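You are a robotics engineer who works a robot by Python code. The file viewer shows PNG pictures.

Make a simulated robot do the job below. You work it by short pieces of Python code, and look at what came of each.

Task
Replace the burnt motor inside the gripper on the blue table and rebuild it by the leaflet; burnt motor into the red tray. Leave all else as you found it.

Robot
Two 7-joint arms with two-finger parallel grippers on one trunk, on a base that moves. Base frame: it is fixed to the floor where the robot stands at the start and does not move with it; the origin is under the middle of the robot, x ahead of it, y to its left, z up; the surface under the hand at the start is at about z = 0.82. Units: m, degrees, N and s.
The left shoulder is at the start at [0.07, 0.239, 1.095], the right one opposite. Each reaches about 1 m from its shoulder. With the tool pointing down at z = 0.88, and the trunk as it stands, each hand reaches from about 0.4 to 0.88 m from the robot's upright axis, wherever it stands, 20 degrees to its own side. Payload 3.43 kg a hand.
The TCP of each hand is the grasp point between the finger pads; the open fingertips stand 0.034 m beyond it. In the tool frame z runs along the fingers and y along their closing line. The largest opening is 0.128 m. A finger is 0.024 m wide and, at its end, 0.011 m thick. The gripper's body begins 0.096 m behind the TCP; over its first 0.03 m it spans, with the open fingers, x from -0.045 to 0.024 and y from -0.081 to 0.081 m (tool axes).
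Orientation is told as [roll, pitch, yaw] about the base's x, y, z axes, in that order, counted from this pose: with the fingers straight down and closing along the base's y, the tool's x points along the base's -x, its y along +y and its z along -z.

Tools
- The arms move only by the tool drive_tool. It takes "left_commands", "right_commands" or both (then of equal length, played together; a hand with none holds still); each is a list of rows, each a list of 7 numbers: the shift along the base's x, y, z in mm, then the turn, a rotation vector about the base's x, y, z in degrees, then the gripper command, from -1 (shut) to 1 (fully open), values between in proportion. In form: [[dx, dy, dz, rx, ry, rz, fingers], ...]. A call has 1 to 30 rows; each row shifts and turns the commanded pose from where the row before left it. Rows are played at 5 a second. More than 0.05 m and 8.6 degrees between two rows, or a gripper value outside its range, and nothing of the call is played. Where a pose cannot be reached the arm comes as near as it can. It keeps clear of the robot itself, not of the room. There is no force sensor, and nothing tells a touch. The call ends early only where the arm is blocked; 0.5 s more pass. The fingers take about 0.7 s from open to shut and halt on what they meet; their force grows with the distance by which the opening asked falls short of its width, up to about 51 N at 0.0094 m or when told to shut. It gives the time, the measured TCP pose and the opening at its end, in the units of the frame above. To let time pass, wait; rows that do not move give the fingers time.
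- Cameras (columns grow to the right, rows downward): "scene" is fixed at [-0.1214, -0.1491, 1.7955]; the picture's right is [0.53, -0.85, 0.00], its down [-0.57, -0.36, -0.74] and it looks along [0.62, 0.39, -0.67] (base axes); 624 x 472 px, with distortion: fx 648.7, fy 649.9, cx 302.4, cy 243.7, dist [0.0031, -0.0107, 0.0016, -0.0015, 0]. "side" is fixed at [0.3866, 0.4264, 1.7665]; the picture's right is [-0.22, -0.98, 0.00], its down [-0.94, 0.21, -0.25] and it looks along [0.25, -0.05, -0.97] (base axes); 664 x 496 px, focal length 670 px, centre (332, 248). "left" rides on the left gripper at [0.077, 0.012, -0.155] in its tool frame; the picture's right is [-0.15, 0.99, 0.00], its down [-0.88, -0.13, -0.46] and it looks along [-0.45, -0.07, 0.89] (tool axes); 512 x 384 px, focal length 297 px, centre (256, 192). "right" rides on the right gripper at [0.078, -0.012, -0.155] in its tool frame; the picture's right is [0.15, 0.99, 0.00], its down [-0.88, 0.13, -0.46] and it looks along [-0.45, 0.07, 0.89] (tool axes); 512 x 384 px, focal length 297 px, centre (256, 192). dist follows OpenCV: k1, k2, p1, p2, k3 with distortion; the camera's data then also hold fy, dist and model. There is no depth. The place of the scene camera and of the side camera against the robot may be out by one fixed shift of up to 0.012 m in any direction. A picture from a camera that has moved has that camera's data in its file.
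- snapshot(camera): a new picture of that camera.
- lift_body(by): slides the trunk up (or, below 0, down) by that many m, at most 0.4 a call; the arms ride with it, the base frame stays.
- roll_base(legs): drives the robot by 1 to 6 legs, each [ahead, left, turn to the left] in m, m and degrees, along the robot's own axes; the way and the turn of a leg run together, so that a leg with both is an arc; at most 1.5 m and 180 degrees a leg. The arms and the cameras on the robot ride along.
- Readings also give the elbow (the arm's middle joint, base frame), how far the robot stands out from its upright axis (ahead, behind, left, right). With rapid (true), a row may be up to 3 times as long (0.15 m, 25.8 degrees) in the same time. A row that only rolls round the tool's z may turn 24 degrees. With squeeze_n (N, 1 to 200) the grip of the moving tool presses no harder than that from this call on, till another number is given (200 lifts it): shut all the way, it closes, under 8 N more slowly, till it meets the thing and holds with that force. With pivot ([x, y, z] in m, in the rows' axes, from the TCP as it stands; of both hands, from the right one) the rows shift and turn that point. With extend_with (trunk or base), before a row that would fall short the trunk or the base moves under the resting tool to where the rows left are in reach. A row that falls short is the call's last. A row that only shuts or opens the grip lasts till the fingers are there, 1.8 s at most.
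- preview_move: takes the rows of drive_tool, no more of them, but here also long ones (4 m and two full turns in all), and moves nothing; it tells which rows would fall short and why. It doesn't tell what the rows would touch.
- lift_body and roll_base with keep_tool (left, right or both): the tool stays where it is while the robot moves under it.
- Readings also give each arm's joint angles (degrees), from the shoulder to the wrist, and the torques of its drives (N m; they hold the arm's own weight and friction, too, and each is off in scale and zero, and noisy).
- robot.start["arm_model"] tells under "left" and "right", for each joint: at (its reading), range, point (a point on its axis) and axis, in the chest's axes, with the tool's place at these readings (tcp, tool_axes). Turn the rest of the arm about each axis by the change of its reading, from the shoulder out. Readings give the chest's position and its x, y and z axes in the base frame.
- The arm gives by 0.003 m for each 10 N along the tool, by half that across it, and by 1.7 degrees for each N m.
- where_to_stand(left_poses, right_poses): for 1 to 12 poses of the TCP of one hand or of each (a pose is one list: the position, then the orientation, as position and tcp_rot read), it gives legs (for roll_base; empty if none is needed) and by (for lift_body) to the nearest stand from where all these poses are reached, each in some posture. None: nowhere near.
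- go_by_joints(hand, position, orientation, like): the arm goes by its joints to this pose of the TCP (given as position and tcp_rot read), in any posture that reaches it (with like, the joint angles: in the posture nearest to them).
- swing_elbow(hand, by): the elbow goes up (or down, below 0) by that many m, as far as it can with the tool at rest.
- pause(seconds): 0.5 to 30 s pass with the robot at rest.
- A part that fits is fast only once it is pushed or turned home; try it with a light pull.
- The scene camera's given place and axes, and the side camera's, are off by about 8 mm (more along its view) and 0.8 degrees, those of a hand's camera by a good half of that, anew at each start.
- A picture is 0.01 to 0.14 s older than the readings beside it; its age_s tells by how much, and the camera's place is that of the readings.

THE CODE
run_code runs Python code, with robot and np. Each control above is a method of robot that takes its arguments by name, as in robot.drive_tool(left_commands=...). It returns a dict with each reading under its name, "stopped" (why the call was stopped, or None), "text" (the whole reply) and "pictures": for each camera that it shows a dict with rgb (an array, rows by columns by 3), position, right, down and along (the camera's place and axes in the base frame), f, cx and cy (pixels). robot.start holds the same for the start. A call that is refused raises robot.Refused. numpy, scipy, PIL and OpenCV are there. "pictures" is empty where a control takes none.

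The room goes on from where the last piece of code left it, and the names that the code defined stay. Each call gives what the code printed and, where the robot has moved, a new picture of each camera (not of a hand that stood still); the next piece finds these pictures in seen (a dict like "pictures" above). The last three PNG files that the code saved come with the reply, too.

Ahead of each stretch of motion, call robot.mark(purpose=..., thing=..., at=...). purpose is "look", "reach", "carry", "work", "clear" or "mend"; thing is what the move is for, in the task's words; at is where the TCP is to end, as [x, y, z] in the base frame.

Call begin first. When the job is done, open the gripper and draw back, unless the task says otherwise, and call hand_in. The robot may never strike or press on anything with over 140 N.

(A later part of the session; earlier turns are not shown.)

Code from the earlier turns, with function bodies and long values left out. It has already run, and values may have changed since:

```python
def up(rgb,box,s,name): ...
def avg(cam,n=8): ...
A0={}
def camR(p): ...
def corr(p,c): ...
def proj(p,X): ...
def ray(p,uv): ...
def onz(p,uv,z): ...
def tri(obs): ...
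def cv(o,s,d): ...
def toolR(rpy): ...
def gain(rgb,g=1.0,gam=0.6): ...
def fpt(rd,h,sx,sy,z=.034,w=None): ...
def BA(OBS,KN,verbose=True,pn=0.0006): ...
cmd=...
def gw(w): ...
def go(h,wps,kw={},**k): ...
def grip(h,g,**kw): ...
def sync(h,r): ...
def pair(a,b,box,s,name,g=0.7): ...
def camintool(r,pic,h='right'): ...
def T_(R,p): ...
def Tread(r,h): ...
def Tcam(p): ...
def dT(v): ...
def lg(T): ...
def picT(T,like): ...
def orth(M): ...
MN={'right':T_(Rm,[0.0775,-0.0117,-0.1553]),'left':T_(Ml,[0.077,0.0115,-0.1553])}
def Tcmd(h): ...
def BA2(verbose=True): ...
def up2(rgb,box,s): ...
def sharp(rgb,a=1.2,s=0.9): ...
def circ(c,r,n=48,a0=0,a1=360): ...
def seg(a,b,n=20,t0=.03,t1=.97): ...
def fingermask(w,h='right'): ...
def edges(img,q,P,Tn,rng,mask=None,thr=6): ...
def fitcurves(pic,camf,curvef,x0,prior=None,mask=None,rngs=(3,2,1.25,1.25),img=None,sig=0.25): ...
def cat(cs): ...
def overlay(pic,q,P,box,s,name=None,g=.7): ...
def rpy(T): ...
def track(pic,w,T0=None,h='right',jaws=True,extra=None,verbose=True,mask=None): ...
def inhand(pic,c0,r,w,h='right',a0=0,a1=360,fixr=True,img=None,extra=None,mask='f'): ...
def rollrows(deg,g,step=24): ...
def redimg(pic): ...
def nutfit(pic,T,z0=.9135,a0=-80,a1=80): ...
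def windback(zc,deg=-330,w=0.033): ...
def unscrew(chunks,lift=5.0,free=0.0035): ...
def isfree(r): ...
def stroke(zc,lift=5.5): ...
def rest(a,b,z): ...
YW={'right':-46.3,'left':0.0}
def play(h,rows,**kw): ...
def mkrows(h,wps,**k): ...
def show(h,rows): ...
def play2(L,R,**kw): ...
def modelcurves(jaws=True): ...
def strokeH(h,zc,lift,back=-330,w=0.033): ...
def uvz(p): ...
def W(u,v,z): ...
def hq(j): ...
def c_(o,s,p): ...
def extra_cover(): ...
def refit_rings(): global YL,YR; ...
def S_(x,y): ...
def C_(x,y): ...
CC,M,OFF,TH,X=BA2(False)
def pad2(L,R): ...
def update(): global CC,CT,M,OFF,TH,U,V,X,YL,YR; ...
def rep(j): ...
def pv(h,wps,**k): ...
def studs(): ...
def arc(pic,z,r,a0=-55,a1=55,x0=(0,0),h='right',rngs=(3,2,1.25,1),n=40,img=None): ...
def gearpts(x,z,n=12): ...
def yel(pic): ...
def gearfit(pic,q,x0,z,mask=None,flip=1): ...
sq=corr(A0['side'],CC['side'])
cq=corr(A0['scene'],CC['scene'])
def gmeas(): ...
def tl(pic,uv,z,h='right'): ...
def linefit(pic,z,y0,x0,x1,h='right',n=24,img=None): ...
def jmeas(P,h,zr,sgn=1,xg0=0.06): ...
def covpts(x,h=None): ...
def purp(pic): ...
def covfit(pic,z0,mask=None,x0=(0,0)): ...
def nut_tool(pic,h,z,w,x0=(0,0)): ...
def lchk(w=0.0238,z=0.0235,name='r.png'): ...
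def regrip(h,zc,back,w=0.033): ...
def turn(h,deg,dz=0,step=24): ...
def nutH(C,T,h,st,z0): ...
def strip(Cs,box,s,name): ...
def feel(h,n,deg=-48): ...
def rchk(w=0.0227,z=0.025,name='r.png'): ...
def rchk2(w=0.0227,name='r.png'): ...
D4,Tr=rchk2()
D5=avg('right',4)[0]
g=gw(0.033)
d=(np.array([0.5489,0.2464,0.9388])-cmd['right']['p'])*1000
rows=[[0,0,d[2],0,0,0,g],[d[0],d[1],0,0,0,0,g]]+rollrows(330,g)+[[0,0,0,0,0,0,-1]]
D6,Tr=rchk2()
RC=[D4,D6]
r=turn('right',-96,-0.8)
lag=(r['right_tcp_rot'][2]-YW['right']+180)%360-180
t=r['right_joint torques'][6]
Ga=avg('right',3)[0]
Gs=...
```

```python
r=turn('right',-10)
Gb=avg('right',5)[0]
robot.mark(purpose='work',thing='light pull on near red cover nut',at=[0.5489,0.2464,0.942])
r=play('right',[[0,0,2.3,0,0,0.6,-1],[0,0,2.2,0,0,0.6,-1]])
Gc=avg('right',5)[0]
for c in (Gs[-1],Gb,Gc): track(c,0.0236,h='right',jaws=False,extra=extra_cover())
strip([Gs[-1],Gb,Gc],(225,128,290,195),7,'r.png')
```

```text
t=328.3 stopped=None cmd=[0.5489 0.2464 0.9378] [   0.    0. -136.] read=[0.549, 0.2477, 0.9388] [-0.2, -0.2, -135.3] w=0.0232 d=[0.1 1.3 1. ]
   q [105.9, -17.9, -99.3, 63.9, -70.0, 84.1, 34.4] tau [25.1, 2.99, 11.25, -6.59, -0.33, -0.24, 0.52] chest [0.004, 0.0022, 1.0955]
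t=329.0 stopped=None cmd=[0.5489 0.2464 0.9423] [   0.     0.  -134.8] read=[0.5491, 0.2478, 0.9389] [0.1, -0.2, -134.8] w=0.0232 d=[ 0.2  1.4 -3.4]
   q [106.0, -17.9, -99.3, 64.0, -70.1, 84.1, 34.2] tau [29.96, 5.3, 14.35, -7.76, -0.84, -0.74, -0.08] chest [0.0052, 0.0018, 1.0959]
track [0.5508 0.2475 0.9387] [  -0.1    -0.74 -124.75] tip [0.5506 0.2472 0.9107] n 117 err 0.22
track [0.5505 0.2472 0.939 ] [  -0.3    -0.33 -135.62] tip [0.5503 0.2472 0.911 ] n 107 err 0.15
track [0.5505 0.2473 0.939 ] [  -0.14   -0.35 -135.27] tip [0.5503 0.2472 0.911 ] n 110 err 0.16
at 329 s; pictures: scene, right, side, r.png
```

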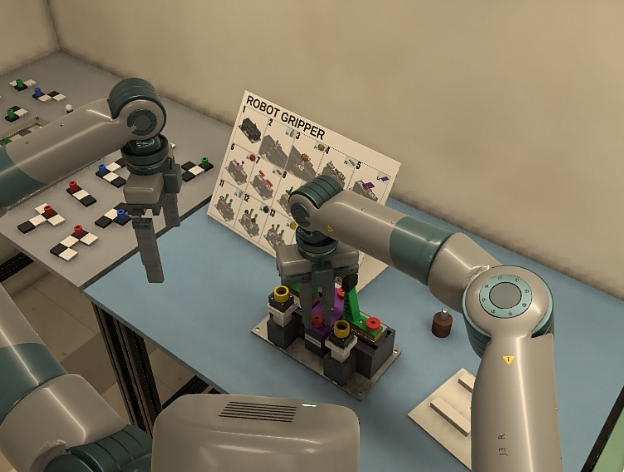

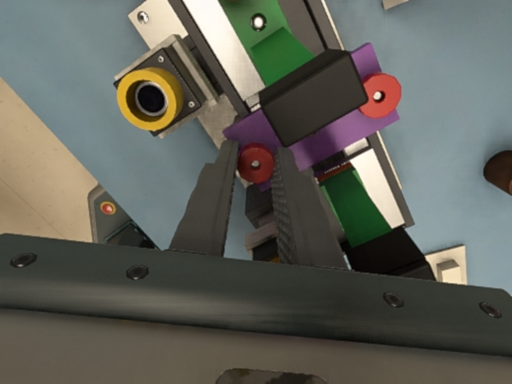

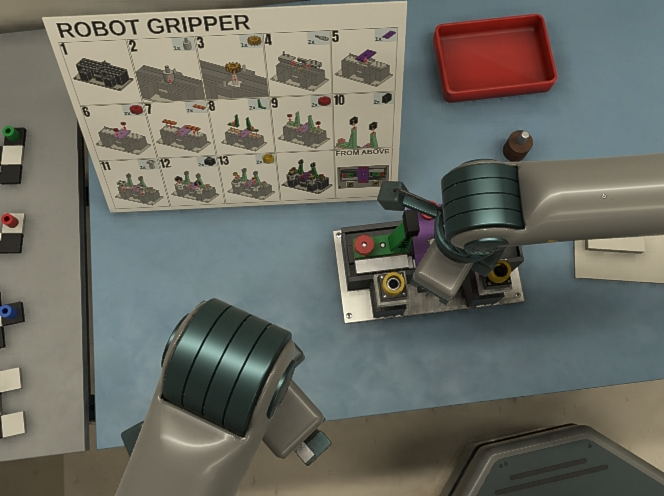

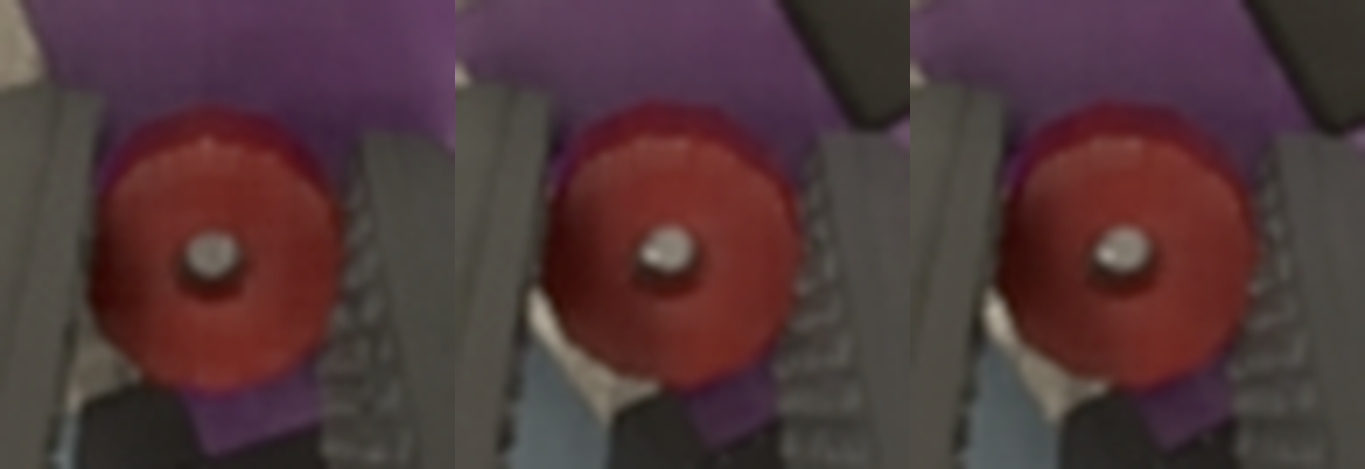

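```python
def tcp_for(axis_pt,e,d=0.0283):
    return np.array(axis_pt)-toolR(e)[:,2]*d
for pit in (-15,-20,-25,-30):
  for tx in (0.85,0.865):
    e=(0,pit,10)
    a=tcp_for((0.722,0.0707,0.868),e); b=tcp_for((tx,0.062,0.870),e)
    t=pv('right',[((0.5489,0.2464,1.08),None),((0.64,0.10,1.08),[0,pit/2,-40]),(a+[0,0,.06],list(e)),(a,list(e)),(a+[0,0,.06],list(e)),(b+[0,0,.06],list(e)),(b,list(e))])
    print(pit,tx,t[:260])
# motor position check from the fixed cameras
Ss=avg('side',5)[0]; Sc=avg('scene',5)[0]
ov=[overlay(Ss,sq,np.array([[0.722,0.0707,0.8785],[0.722,0.0707,0.853],[0.934,0.142,.855],[0.915,-0.022,.855],[0.804,-0.008,.855],[0.820,0.153,.855]]),(420,0,580,180),5,'s.png'),
    overlay(Sc,cq,np.array([[0.722,0.0707,0.8785],[0.722,0.0707,0.853]]),(410,280,480,350),8,'c.png')]
```

```text
-15 0.85 right hand would fall short: row 10 (row 10: the arm is stretched; short by 0.007 m and 0.0 degrees; no clear posture reaches the last pose from here; it does with the base 0.1 m ahead and 0.0 to the left; it does with the tool turned by [24.0, -17.0, 5.0] deg
-15 0.865 right hand would fall short: row 10 (row 10: the arm is stretched; short by 0.032 m and 0.0 degrees; no clear posture reaches the last pose from here; it does with the base 0.1 m ahead and 0.0 to the left; it does with the tool turned by [24.0, -17.0, 5.0] deg
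-20 0.85 every row is in reach
-20 0.865 every row is in reach
-25 0.85 every row is in reach
-25 0.865 every row is in reach
-30 0.85 every row is in reach
-30 0.865 every row is in reach
at 329 s; pictures: scene, side, s.png, c.png
```

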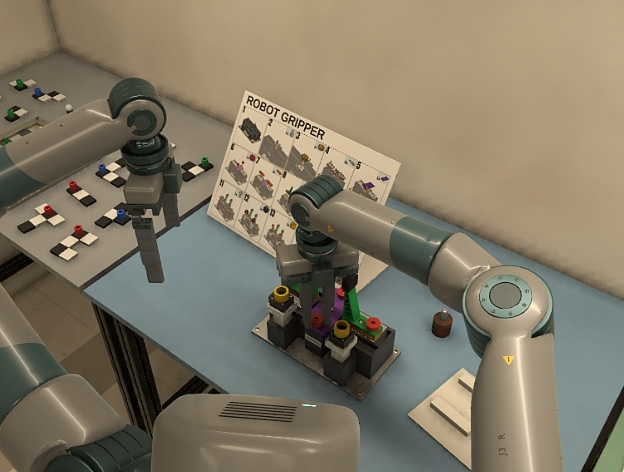

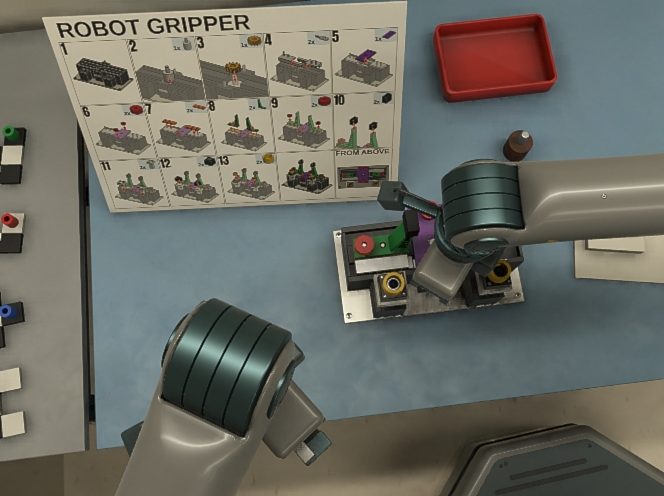

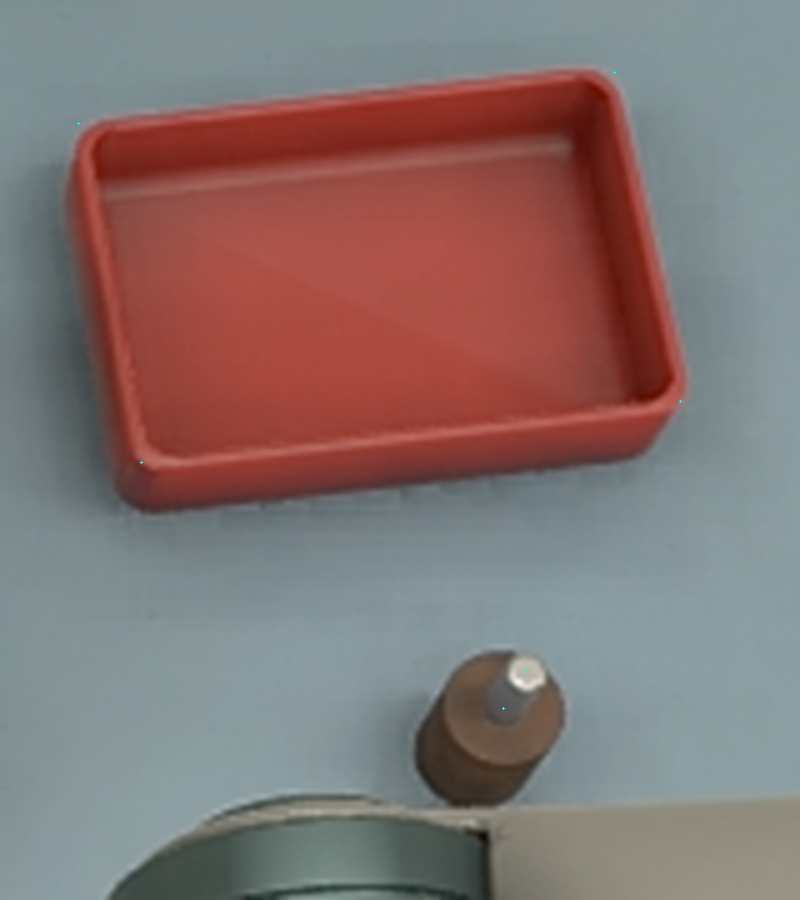

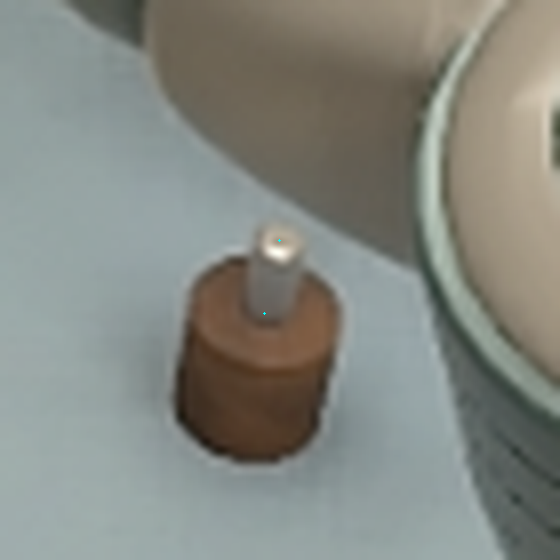

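```python
EM=(0,23,-165)
a=tcp_for((0.722,0.0707,0.868),EM); b=tcp_for((0.862,0.064,0.870),EM); print(a,b,toolR(EM)[:,2])
t=pv('right',[((0.5489,0.2464,1.08),None),((0.63,0.115,1.08),[0,11,-150]),(a+[0,0,.06],list(EM)),(a,list(EM)),(a+[0,0,.06],list(EM)),(b+[0,0,.06],list(EM)),(b,list(EM))])
print(t)
if 'every row' in t:
    robot.mark(purpose='clear',thing='near red cover nut',at=[0.5489,0.2464,1.06])
    g=gw(0.034)
    r=play('right',[[0,0,-2.5,0,0,0,-1],[0,0,0,0,0,0,g],[0,0,20,0,0,0,g],[0,0,45,0,0,0,g],[0,0,45,0,0,0,g]])
    robot.mark(purpose='reach',thing='burnt motor',at=[float(v) for v in a])
    ac=a-np.array([0.0015,0.001,0])
    R=mkrows('right',[((0.5489,0.2464,1.082),None),((0.63,0.115,1.08),[0,11,-150]),(ac+[-0.004,0,.07],list(EM)),(ac+[0,0,.035],list(EM))],blend=0.025)
    show('right',R); print(robot.preview_move(right_commands=R)['text'])
    r=play('right',R)
    H1=avg('right',5)[0]
    Th=Tcam(H1)@np.linalg.inv(MN['right']); q=picT(Th@M['right'],H1)
    overlay(H1,q,np.array([[0.722,0.0707,0.8785],[0.722,0.0707,0.853]]),(160,60,360,220),5,'r.png')
    S=avg('side',5)[0]; pair(A0['side']['rgb'],S['rgb'],(325,185,535,330),3.6,'s.png')
```

```text
[0.7113 0.0678 0.8941] [0.8513 0.0611 0.8961] [ 0.3774  0.1011 -0.9205]
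every row is in reach
t=330.7 stopped=None cmd=[0.5489 0.2464 1.0498] [   0.     0.  -134.8] read=[0.5494, 0.2464, 1.0505] [0.0, -0.2, -134.7] w=0.0342 d=[0.5 0.  0.7]
   q [114.0, -18.9, -93.2, 56.4, -65.0, 93.5, 29.8] tau [22.94, 5.21, 9.42, -6.51, -0.59, -0.14, -0.11] chest [0.005, 0.0024, 1.0963]
[[   0.549    0.246    1.07  -134.837]
 [   0.565    0.22     1.082 -137.864]
 [   0.584    0.189    1.081 -141.402]
 [   0.603    0.159    1.081 -144.941]
 [   0.622    0.128    1.079 -148.525]
 [   0.643    0.107    1.061 -152.49 ]
 [   0.661    0.095    1.032 -156.167]
 [   0.68     0.083    1.004 -159.844]
 [   0.698    0.072    0.975 -163.44 ]
 [   0.708    0.067    0.942 -164.994]
 [   0.71     0.067    0.929 -164.994]]
every row is in reach
t=333.8 stopped=None cmd=[0.7098 0.0668 0.9291] [  -0.   23. -165.] read=[0.7113, 0.0676, 0.9291] [-0.1, 22.7, -164.9] w=0.0342 d=[1.5 0.8 0. ]
   q [107.2, 6.7, -107.7, 82.8, -91.4, 65.3, 62.6] tau [25.45, -0.12, 11.51, -6.43, -0.81, -0.2, 0.17] chest [0.0048, 0.0023, 1.0939]
at 334 s; pictures: scene, right, side, r.png, s.png
```

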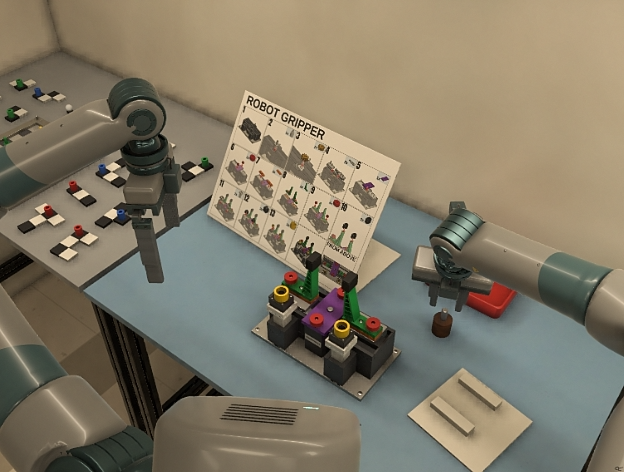

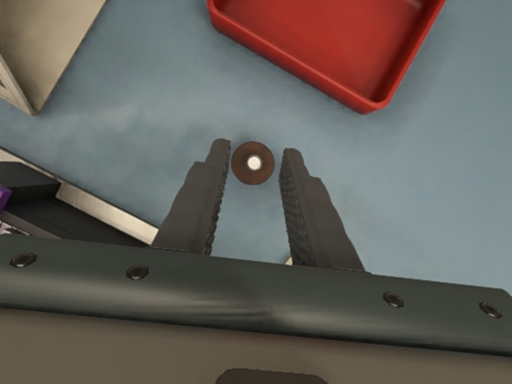

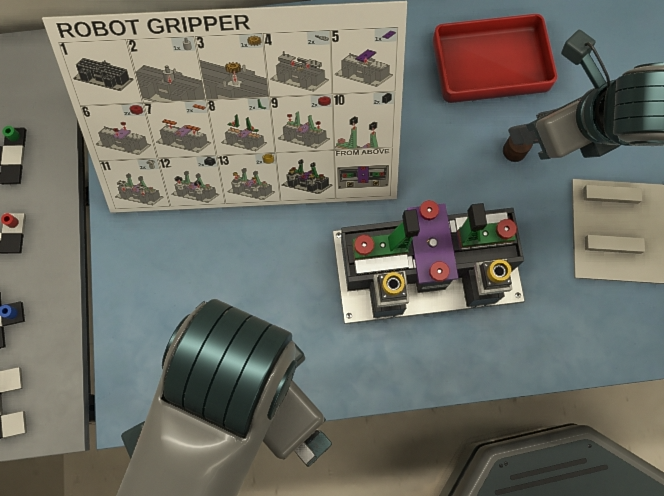

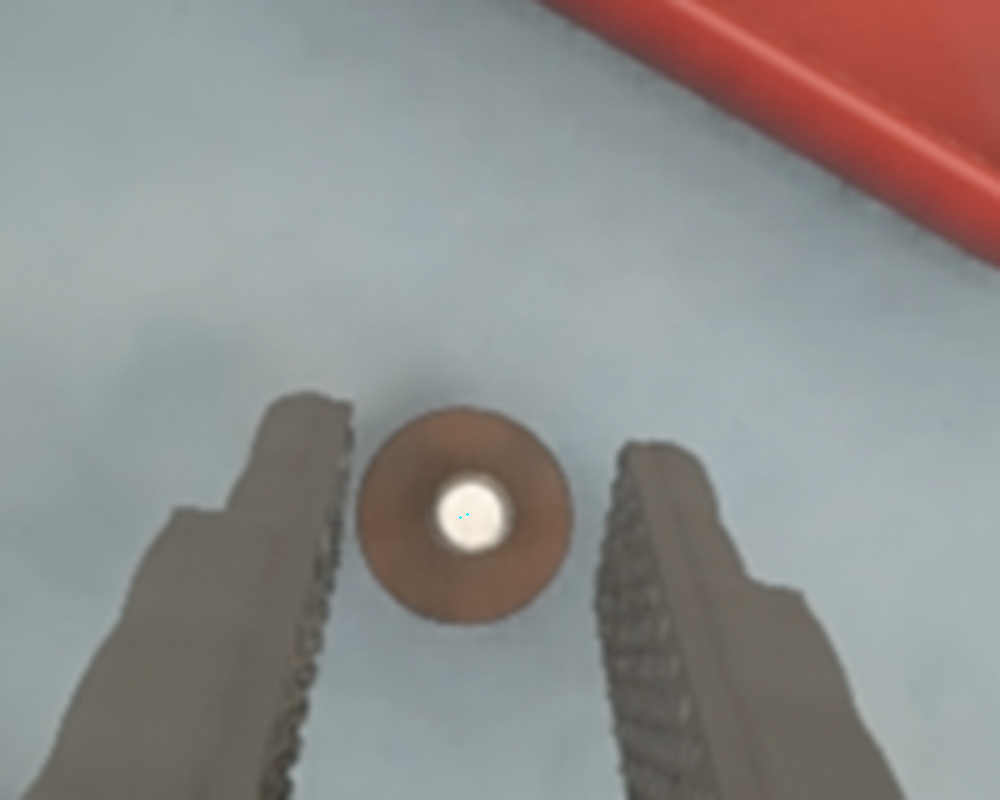

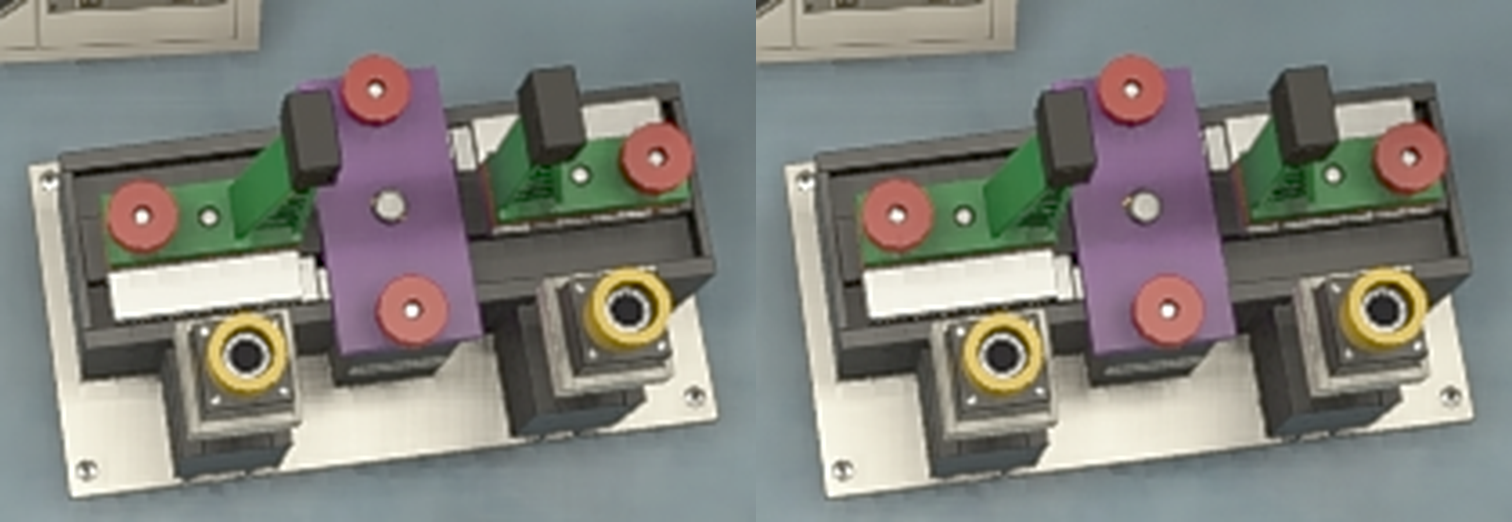

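```python
rows=mkrows('right',[(ac+[0,-0.0004,0],None)],n=4,g=gw(0.024))+[[0,0,0,0,0,0,-1]]
r=play('right',rows)
H2=avg('right',4)[0]
S=avg('scene',4)[0]; up(S['rgb'],(400,250,520,350),8,'c.png'); up(H2['rgb'],(180,90,340,230),5,'r.png')
```

```text
t=335.5 stopped=None cmd=[0.7098 0.0664 0.8941] [  -0.   23. -165.] read=[0.7111, 0.0691, 0.8958] [-0.1, 23.0, -164.7] w=0.0111 d=[1.3 2.7 1.7]
   q [104.6, 6.3, -109.1, 83.2, -94.5, 63.3, 64.5] tau [25.77, 0.48, 11.79, -5.67, -0.86, -0.48, 0.09] chest [0.0048, 0.0023, 1.0939]
at 336 s; pictures: scene, right, side, c.png, r.png
```

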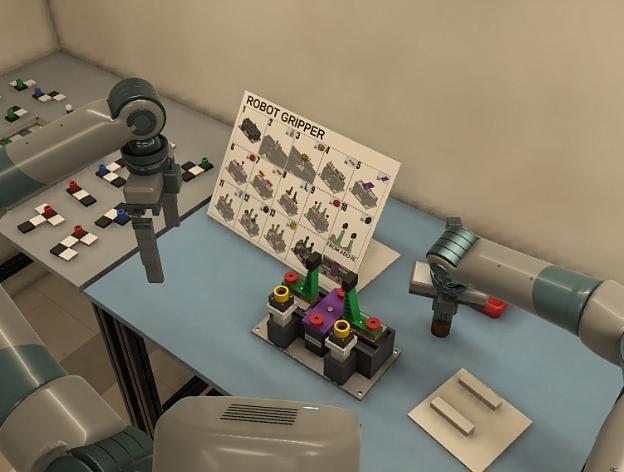

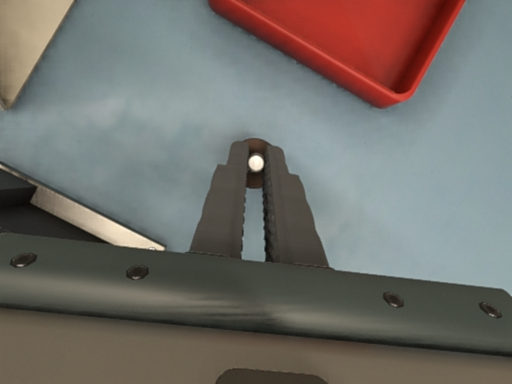

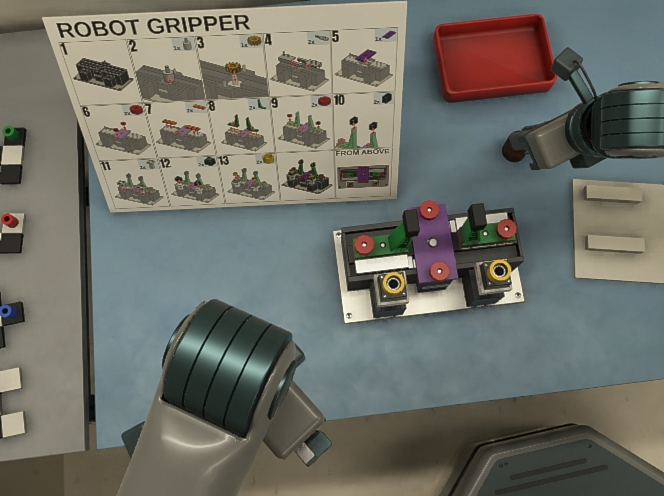

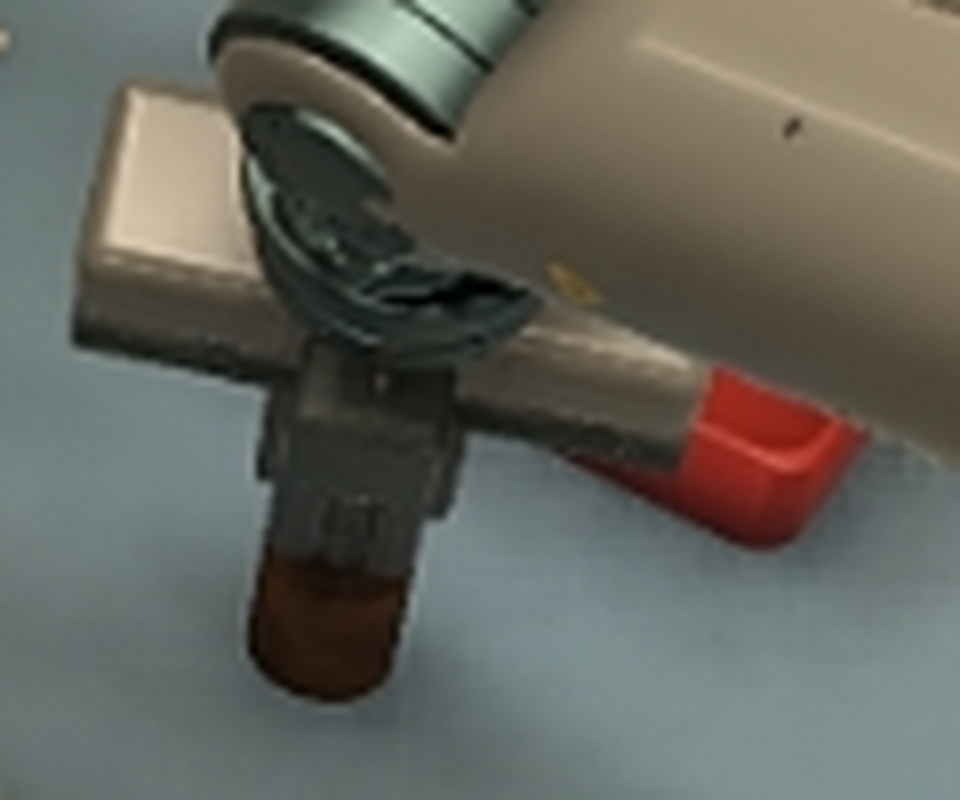

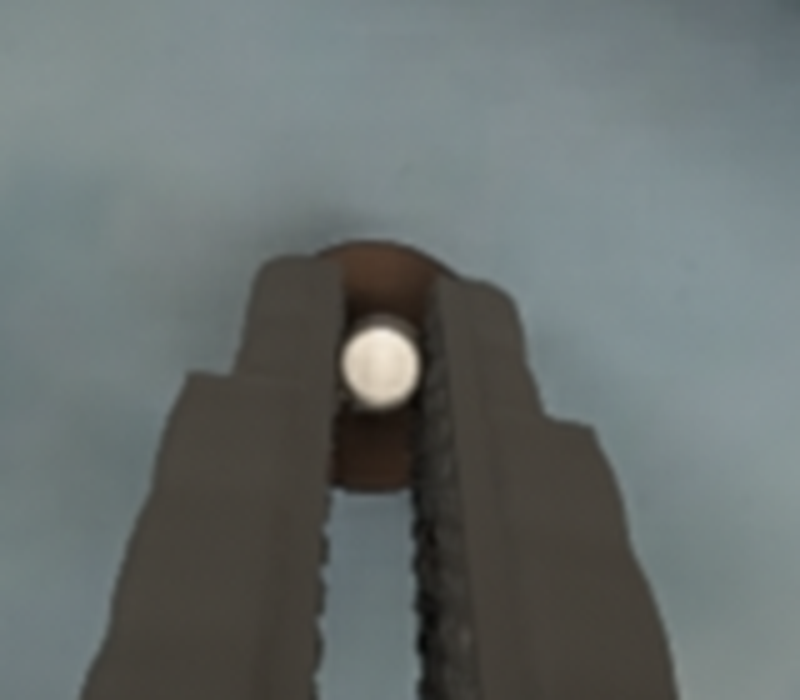

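```python
p0=cmd['right']['p'].copy(); pb=p0+np.array([0.140,-0.006,0])
robot.mark(purpose='carry',thing='burnt motor into the red tray',at=[float(pb[0]),float(pb[1]),0.897])
R=mkrows('right',[(p0+[0,0,.062],None),(pb+[0,0,.062],None),(pb+[0,0,.009],None)],blend=0.025,step=0.032)
show('right',R); print(robot.preview_move(right_commands=R)['text'])
r=play('right',R)
H3=avg('right',4)[0]
S=avg('side',4)[0]; up(S['rgb'],(420,0,600,140),5.5,'s.png'); up(H3['rgb'],(80,20,440,260),3,'r.png')
```

```text
[[   0.71     0.066    0.91  -164.994]
 [   0.711    0.066    0.94  -164.994]
 [   0.734    0.065    0.956 -164.994]
 [   0.763    0.064    0.956 -164.994]
 [   0.793    0.063    0.956 -164.994]
 [   0.823    0.062    0.956 -164.994]
 [   0.848    0.061    0.943 -164.994]
 [   0.85     0.06     0.914 -164.994]
 [   0.85     0.06     0.903 -164.994]]
every row is in reach
t=337.9 stopped=None cmd=[0.8498 0.0604 0.9031] [  -0.   23. -165.] read=[0.8514, 0.0622, 0.9038] [-0.1, 23.0, -164.7] w=0.0111 d=[1.6 1.8 0.7]
   q [96.8, -5.4, -103.6, 39.2, -86.1, 66.0, 30.6] tau [31.87, 0.78, 7.96, -5.82, -0.9, -0.98, 0.11] chest [0.0053, 0.0027, 1.0939]
at 338 s; pictures: scene, right, side, s.png, r.png
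```

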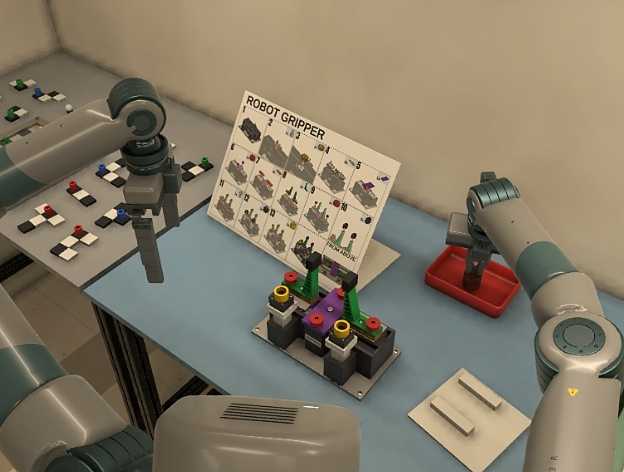

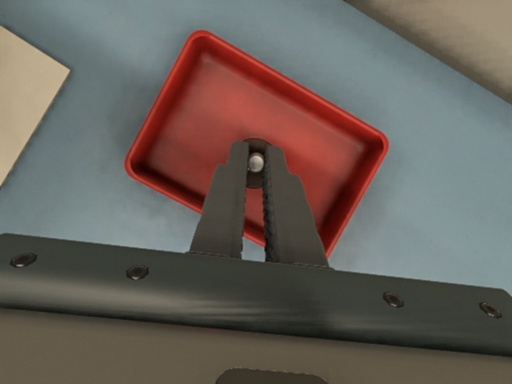

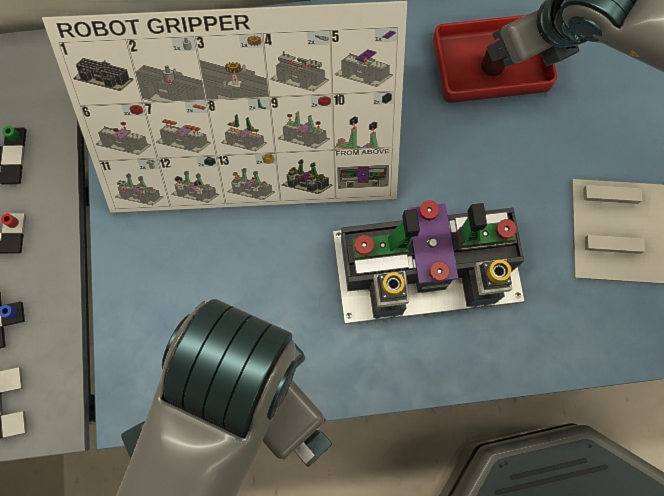

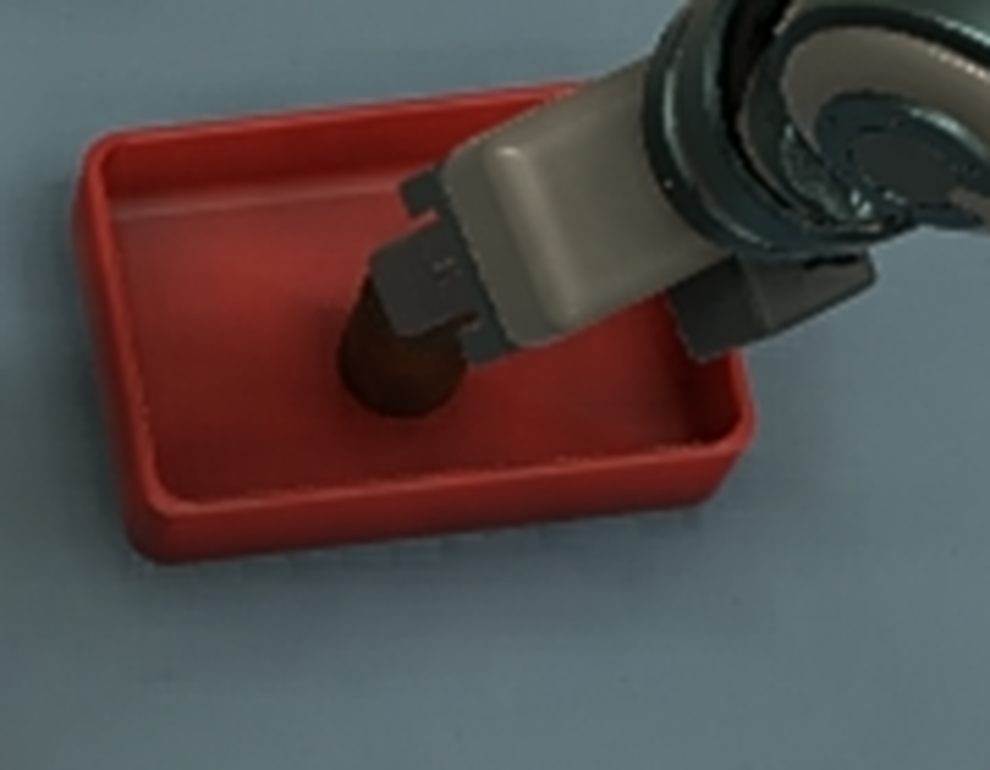

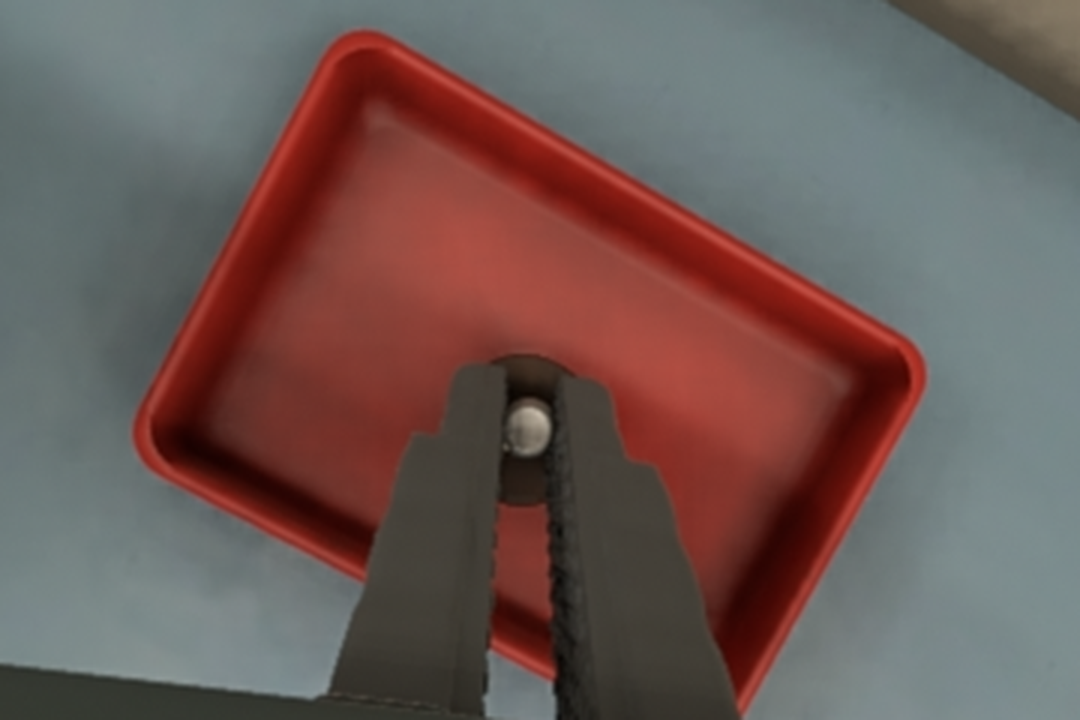

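```python
r=play('right',[[0,0,-2,0,0,0,-1]]*3+[[0,0,-1,0,0,0,-1]])
if r['right_joint torques'][0]>30.2 and r['right_position'][2]-cmd['right']['p'][2]<0.002:
    r=play('right',[[0,0,-1.2,0,0,0,-1]]*2)
```

```text
t=338.7 stopped=None cmd=[0.8498 0.0604 0.8961] [  -0.   23. -165.] read=[0.8525, 0.0624, 0.8994] [-0.1, 23.0, -164.7] w=0.0111 d=[2.7 2.  3.3]
   q [96.5, -5.5, -103.7, 39.1, -86.3, 65.6, 30.6] tau [28.93, -0.68, 7.75, -4.32, -0.53, -0.59, 0.04] chest [0.0048, 0.0025, 1.094]
at 339 s; pictures: scene, right, side
```

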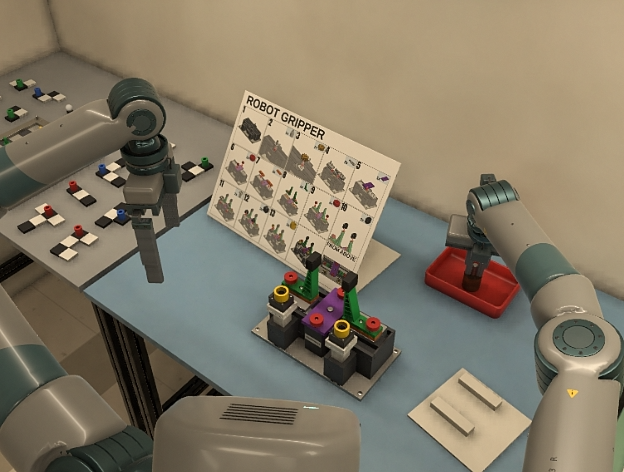

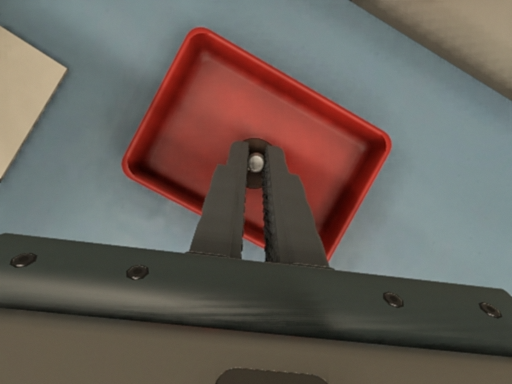

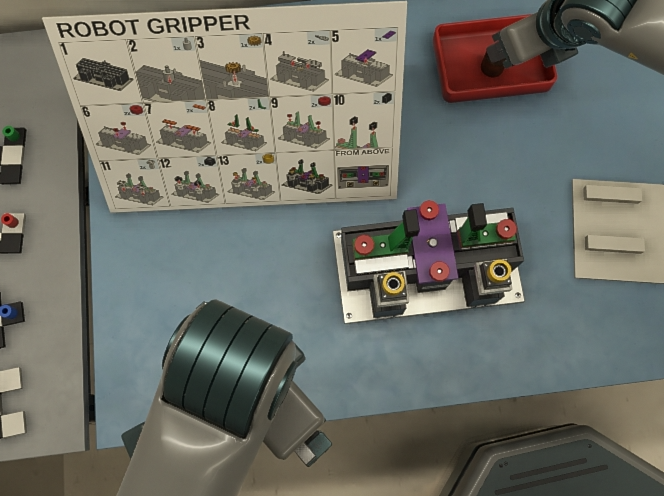

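```python
robot.mark(purpose='clear',thing='burnt motor in the red tray',at=[0.62,-0.10,1.06])
g=gw(0.04)
r=play('right',[[0,0,1.5,0,0,0,-1],[0,0,0,0,0,0,g]])
p0=cmd['right']['p'].copy()
R=mkrows('right',[(p0+[-0.015,-0.004,.07],None),((0.62,-0.10,1.06),[0,8,-160])],blend=0.03,g=1,gfrac=(0.3,0.9))
print(robot.preview_move(right_commands=R)['text'])
r=play('right',R)
Z={c:avg(c,6)[0] for c in ('side','scene')}
pair(A0['side']['rgb'],Z['side']['rgb'],(0,0,664,496),1.3,'s.png',g=1)
pair(A0['scene']['rgb'],Z['scene']['rgb'],(0,40,624,472),1.4,'c.png',g=1)
pair(A0['scene']['rgb'],Z['scene']['rgb'],(245,245,410,400),5,'m.png')
```

```text
t=339.6 stopped=None cmd=[0.8498 0.0604 0.8976] [  -0.   23. -165.] read=[0.8511, 0.0615, 0.8985] [-0.1, 23.0, -164.7] w=0.04 d=[1.3 1.1 0.9]
   q [96.4, -5.4, -103.8, 39.3, -86.4, 65.5, 30.8] tau [30.98, -0.26, 8.91, -5.35, -0.77, -0.56, 0.01] chest [0.0049, 0.0026, 1.0939]
every row is in reach
t=342.1 stopped=None cmd=[ 0.62 -0.1   1.06] [   0.    8. -160.] read=[0.6218, -0.098, 1.0589] [0.3, 7.9, -160.0] w=0.128 d=[ 1.8  2.  -1.1]
   q [118.4, 26.4, -100.6, 94.9, -70.6, 85.0, 46.0] tau [23.71, -3.37, 11.65, -7.0, -0.6, -0.15, 0.09] chest [0.004, -0.0006, 1.0938]
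at 342 s; pictures: scene, right, side, s.png, c.png, m.png
```

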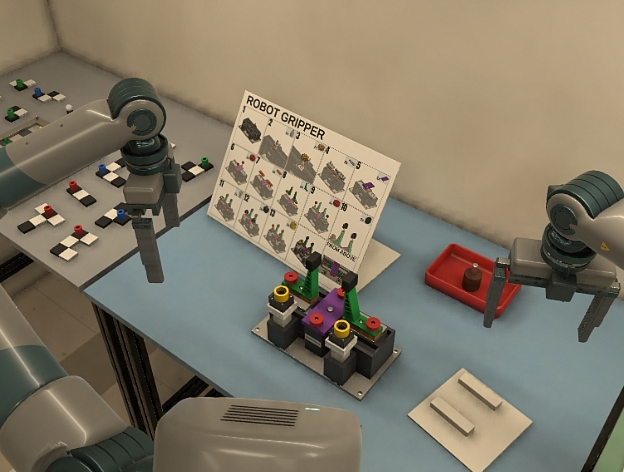

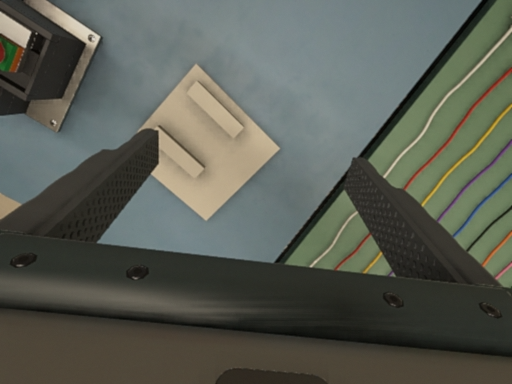

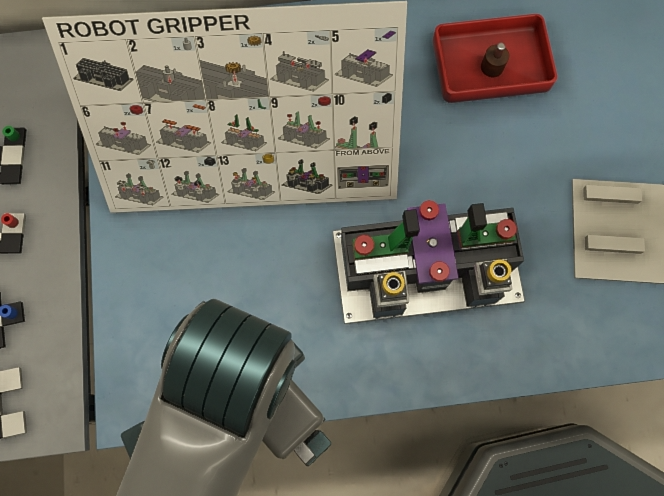

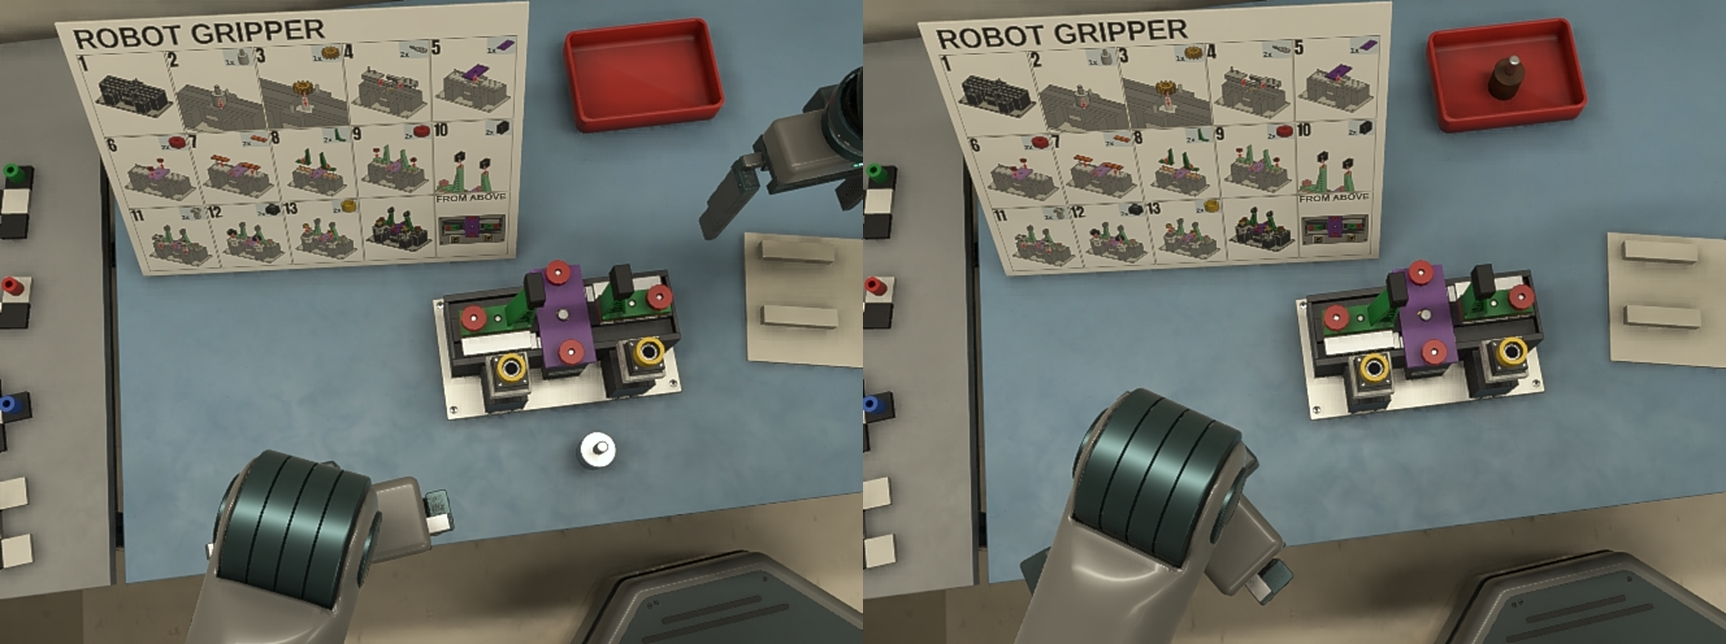

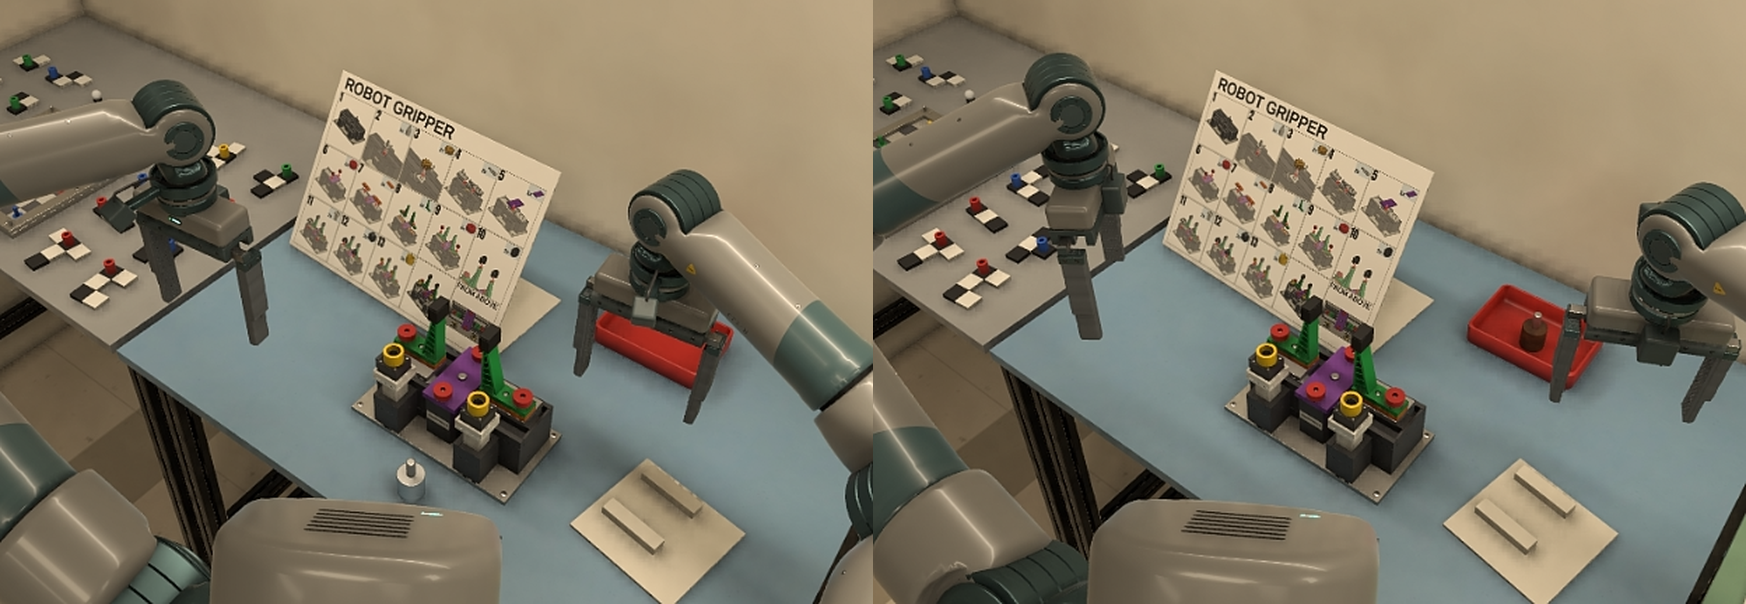

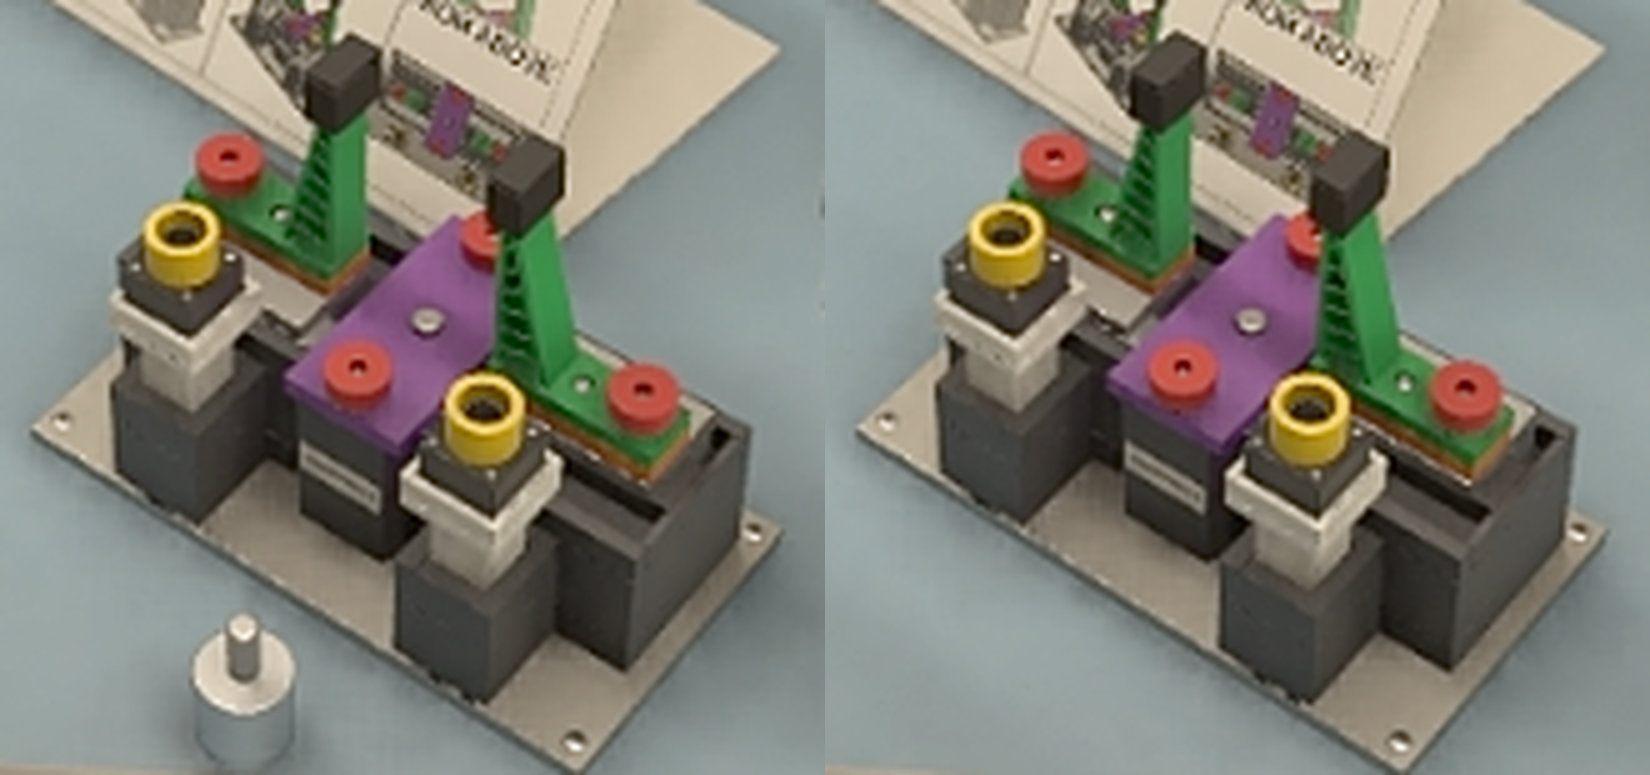

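Request:
hand_in()

```text
Handed in.
```

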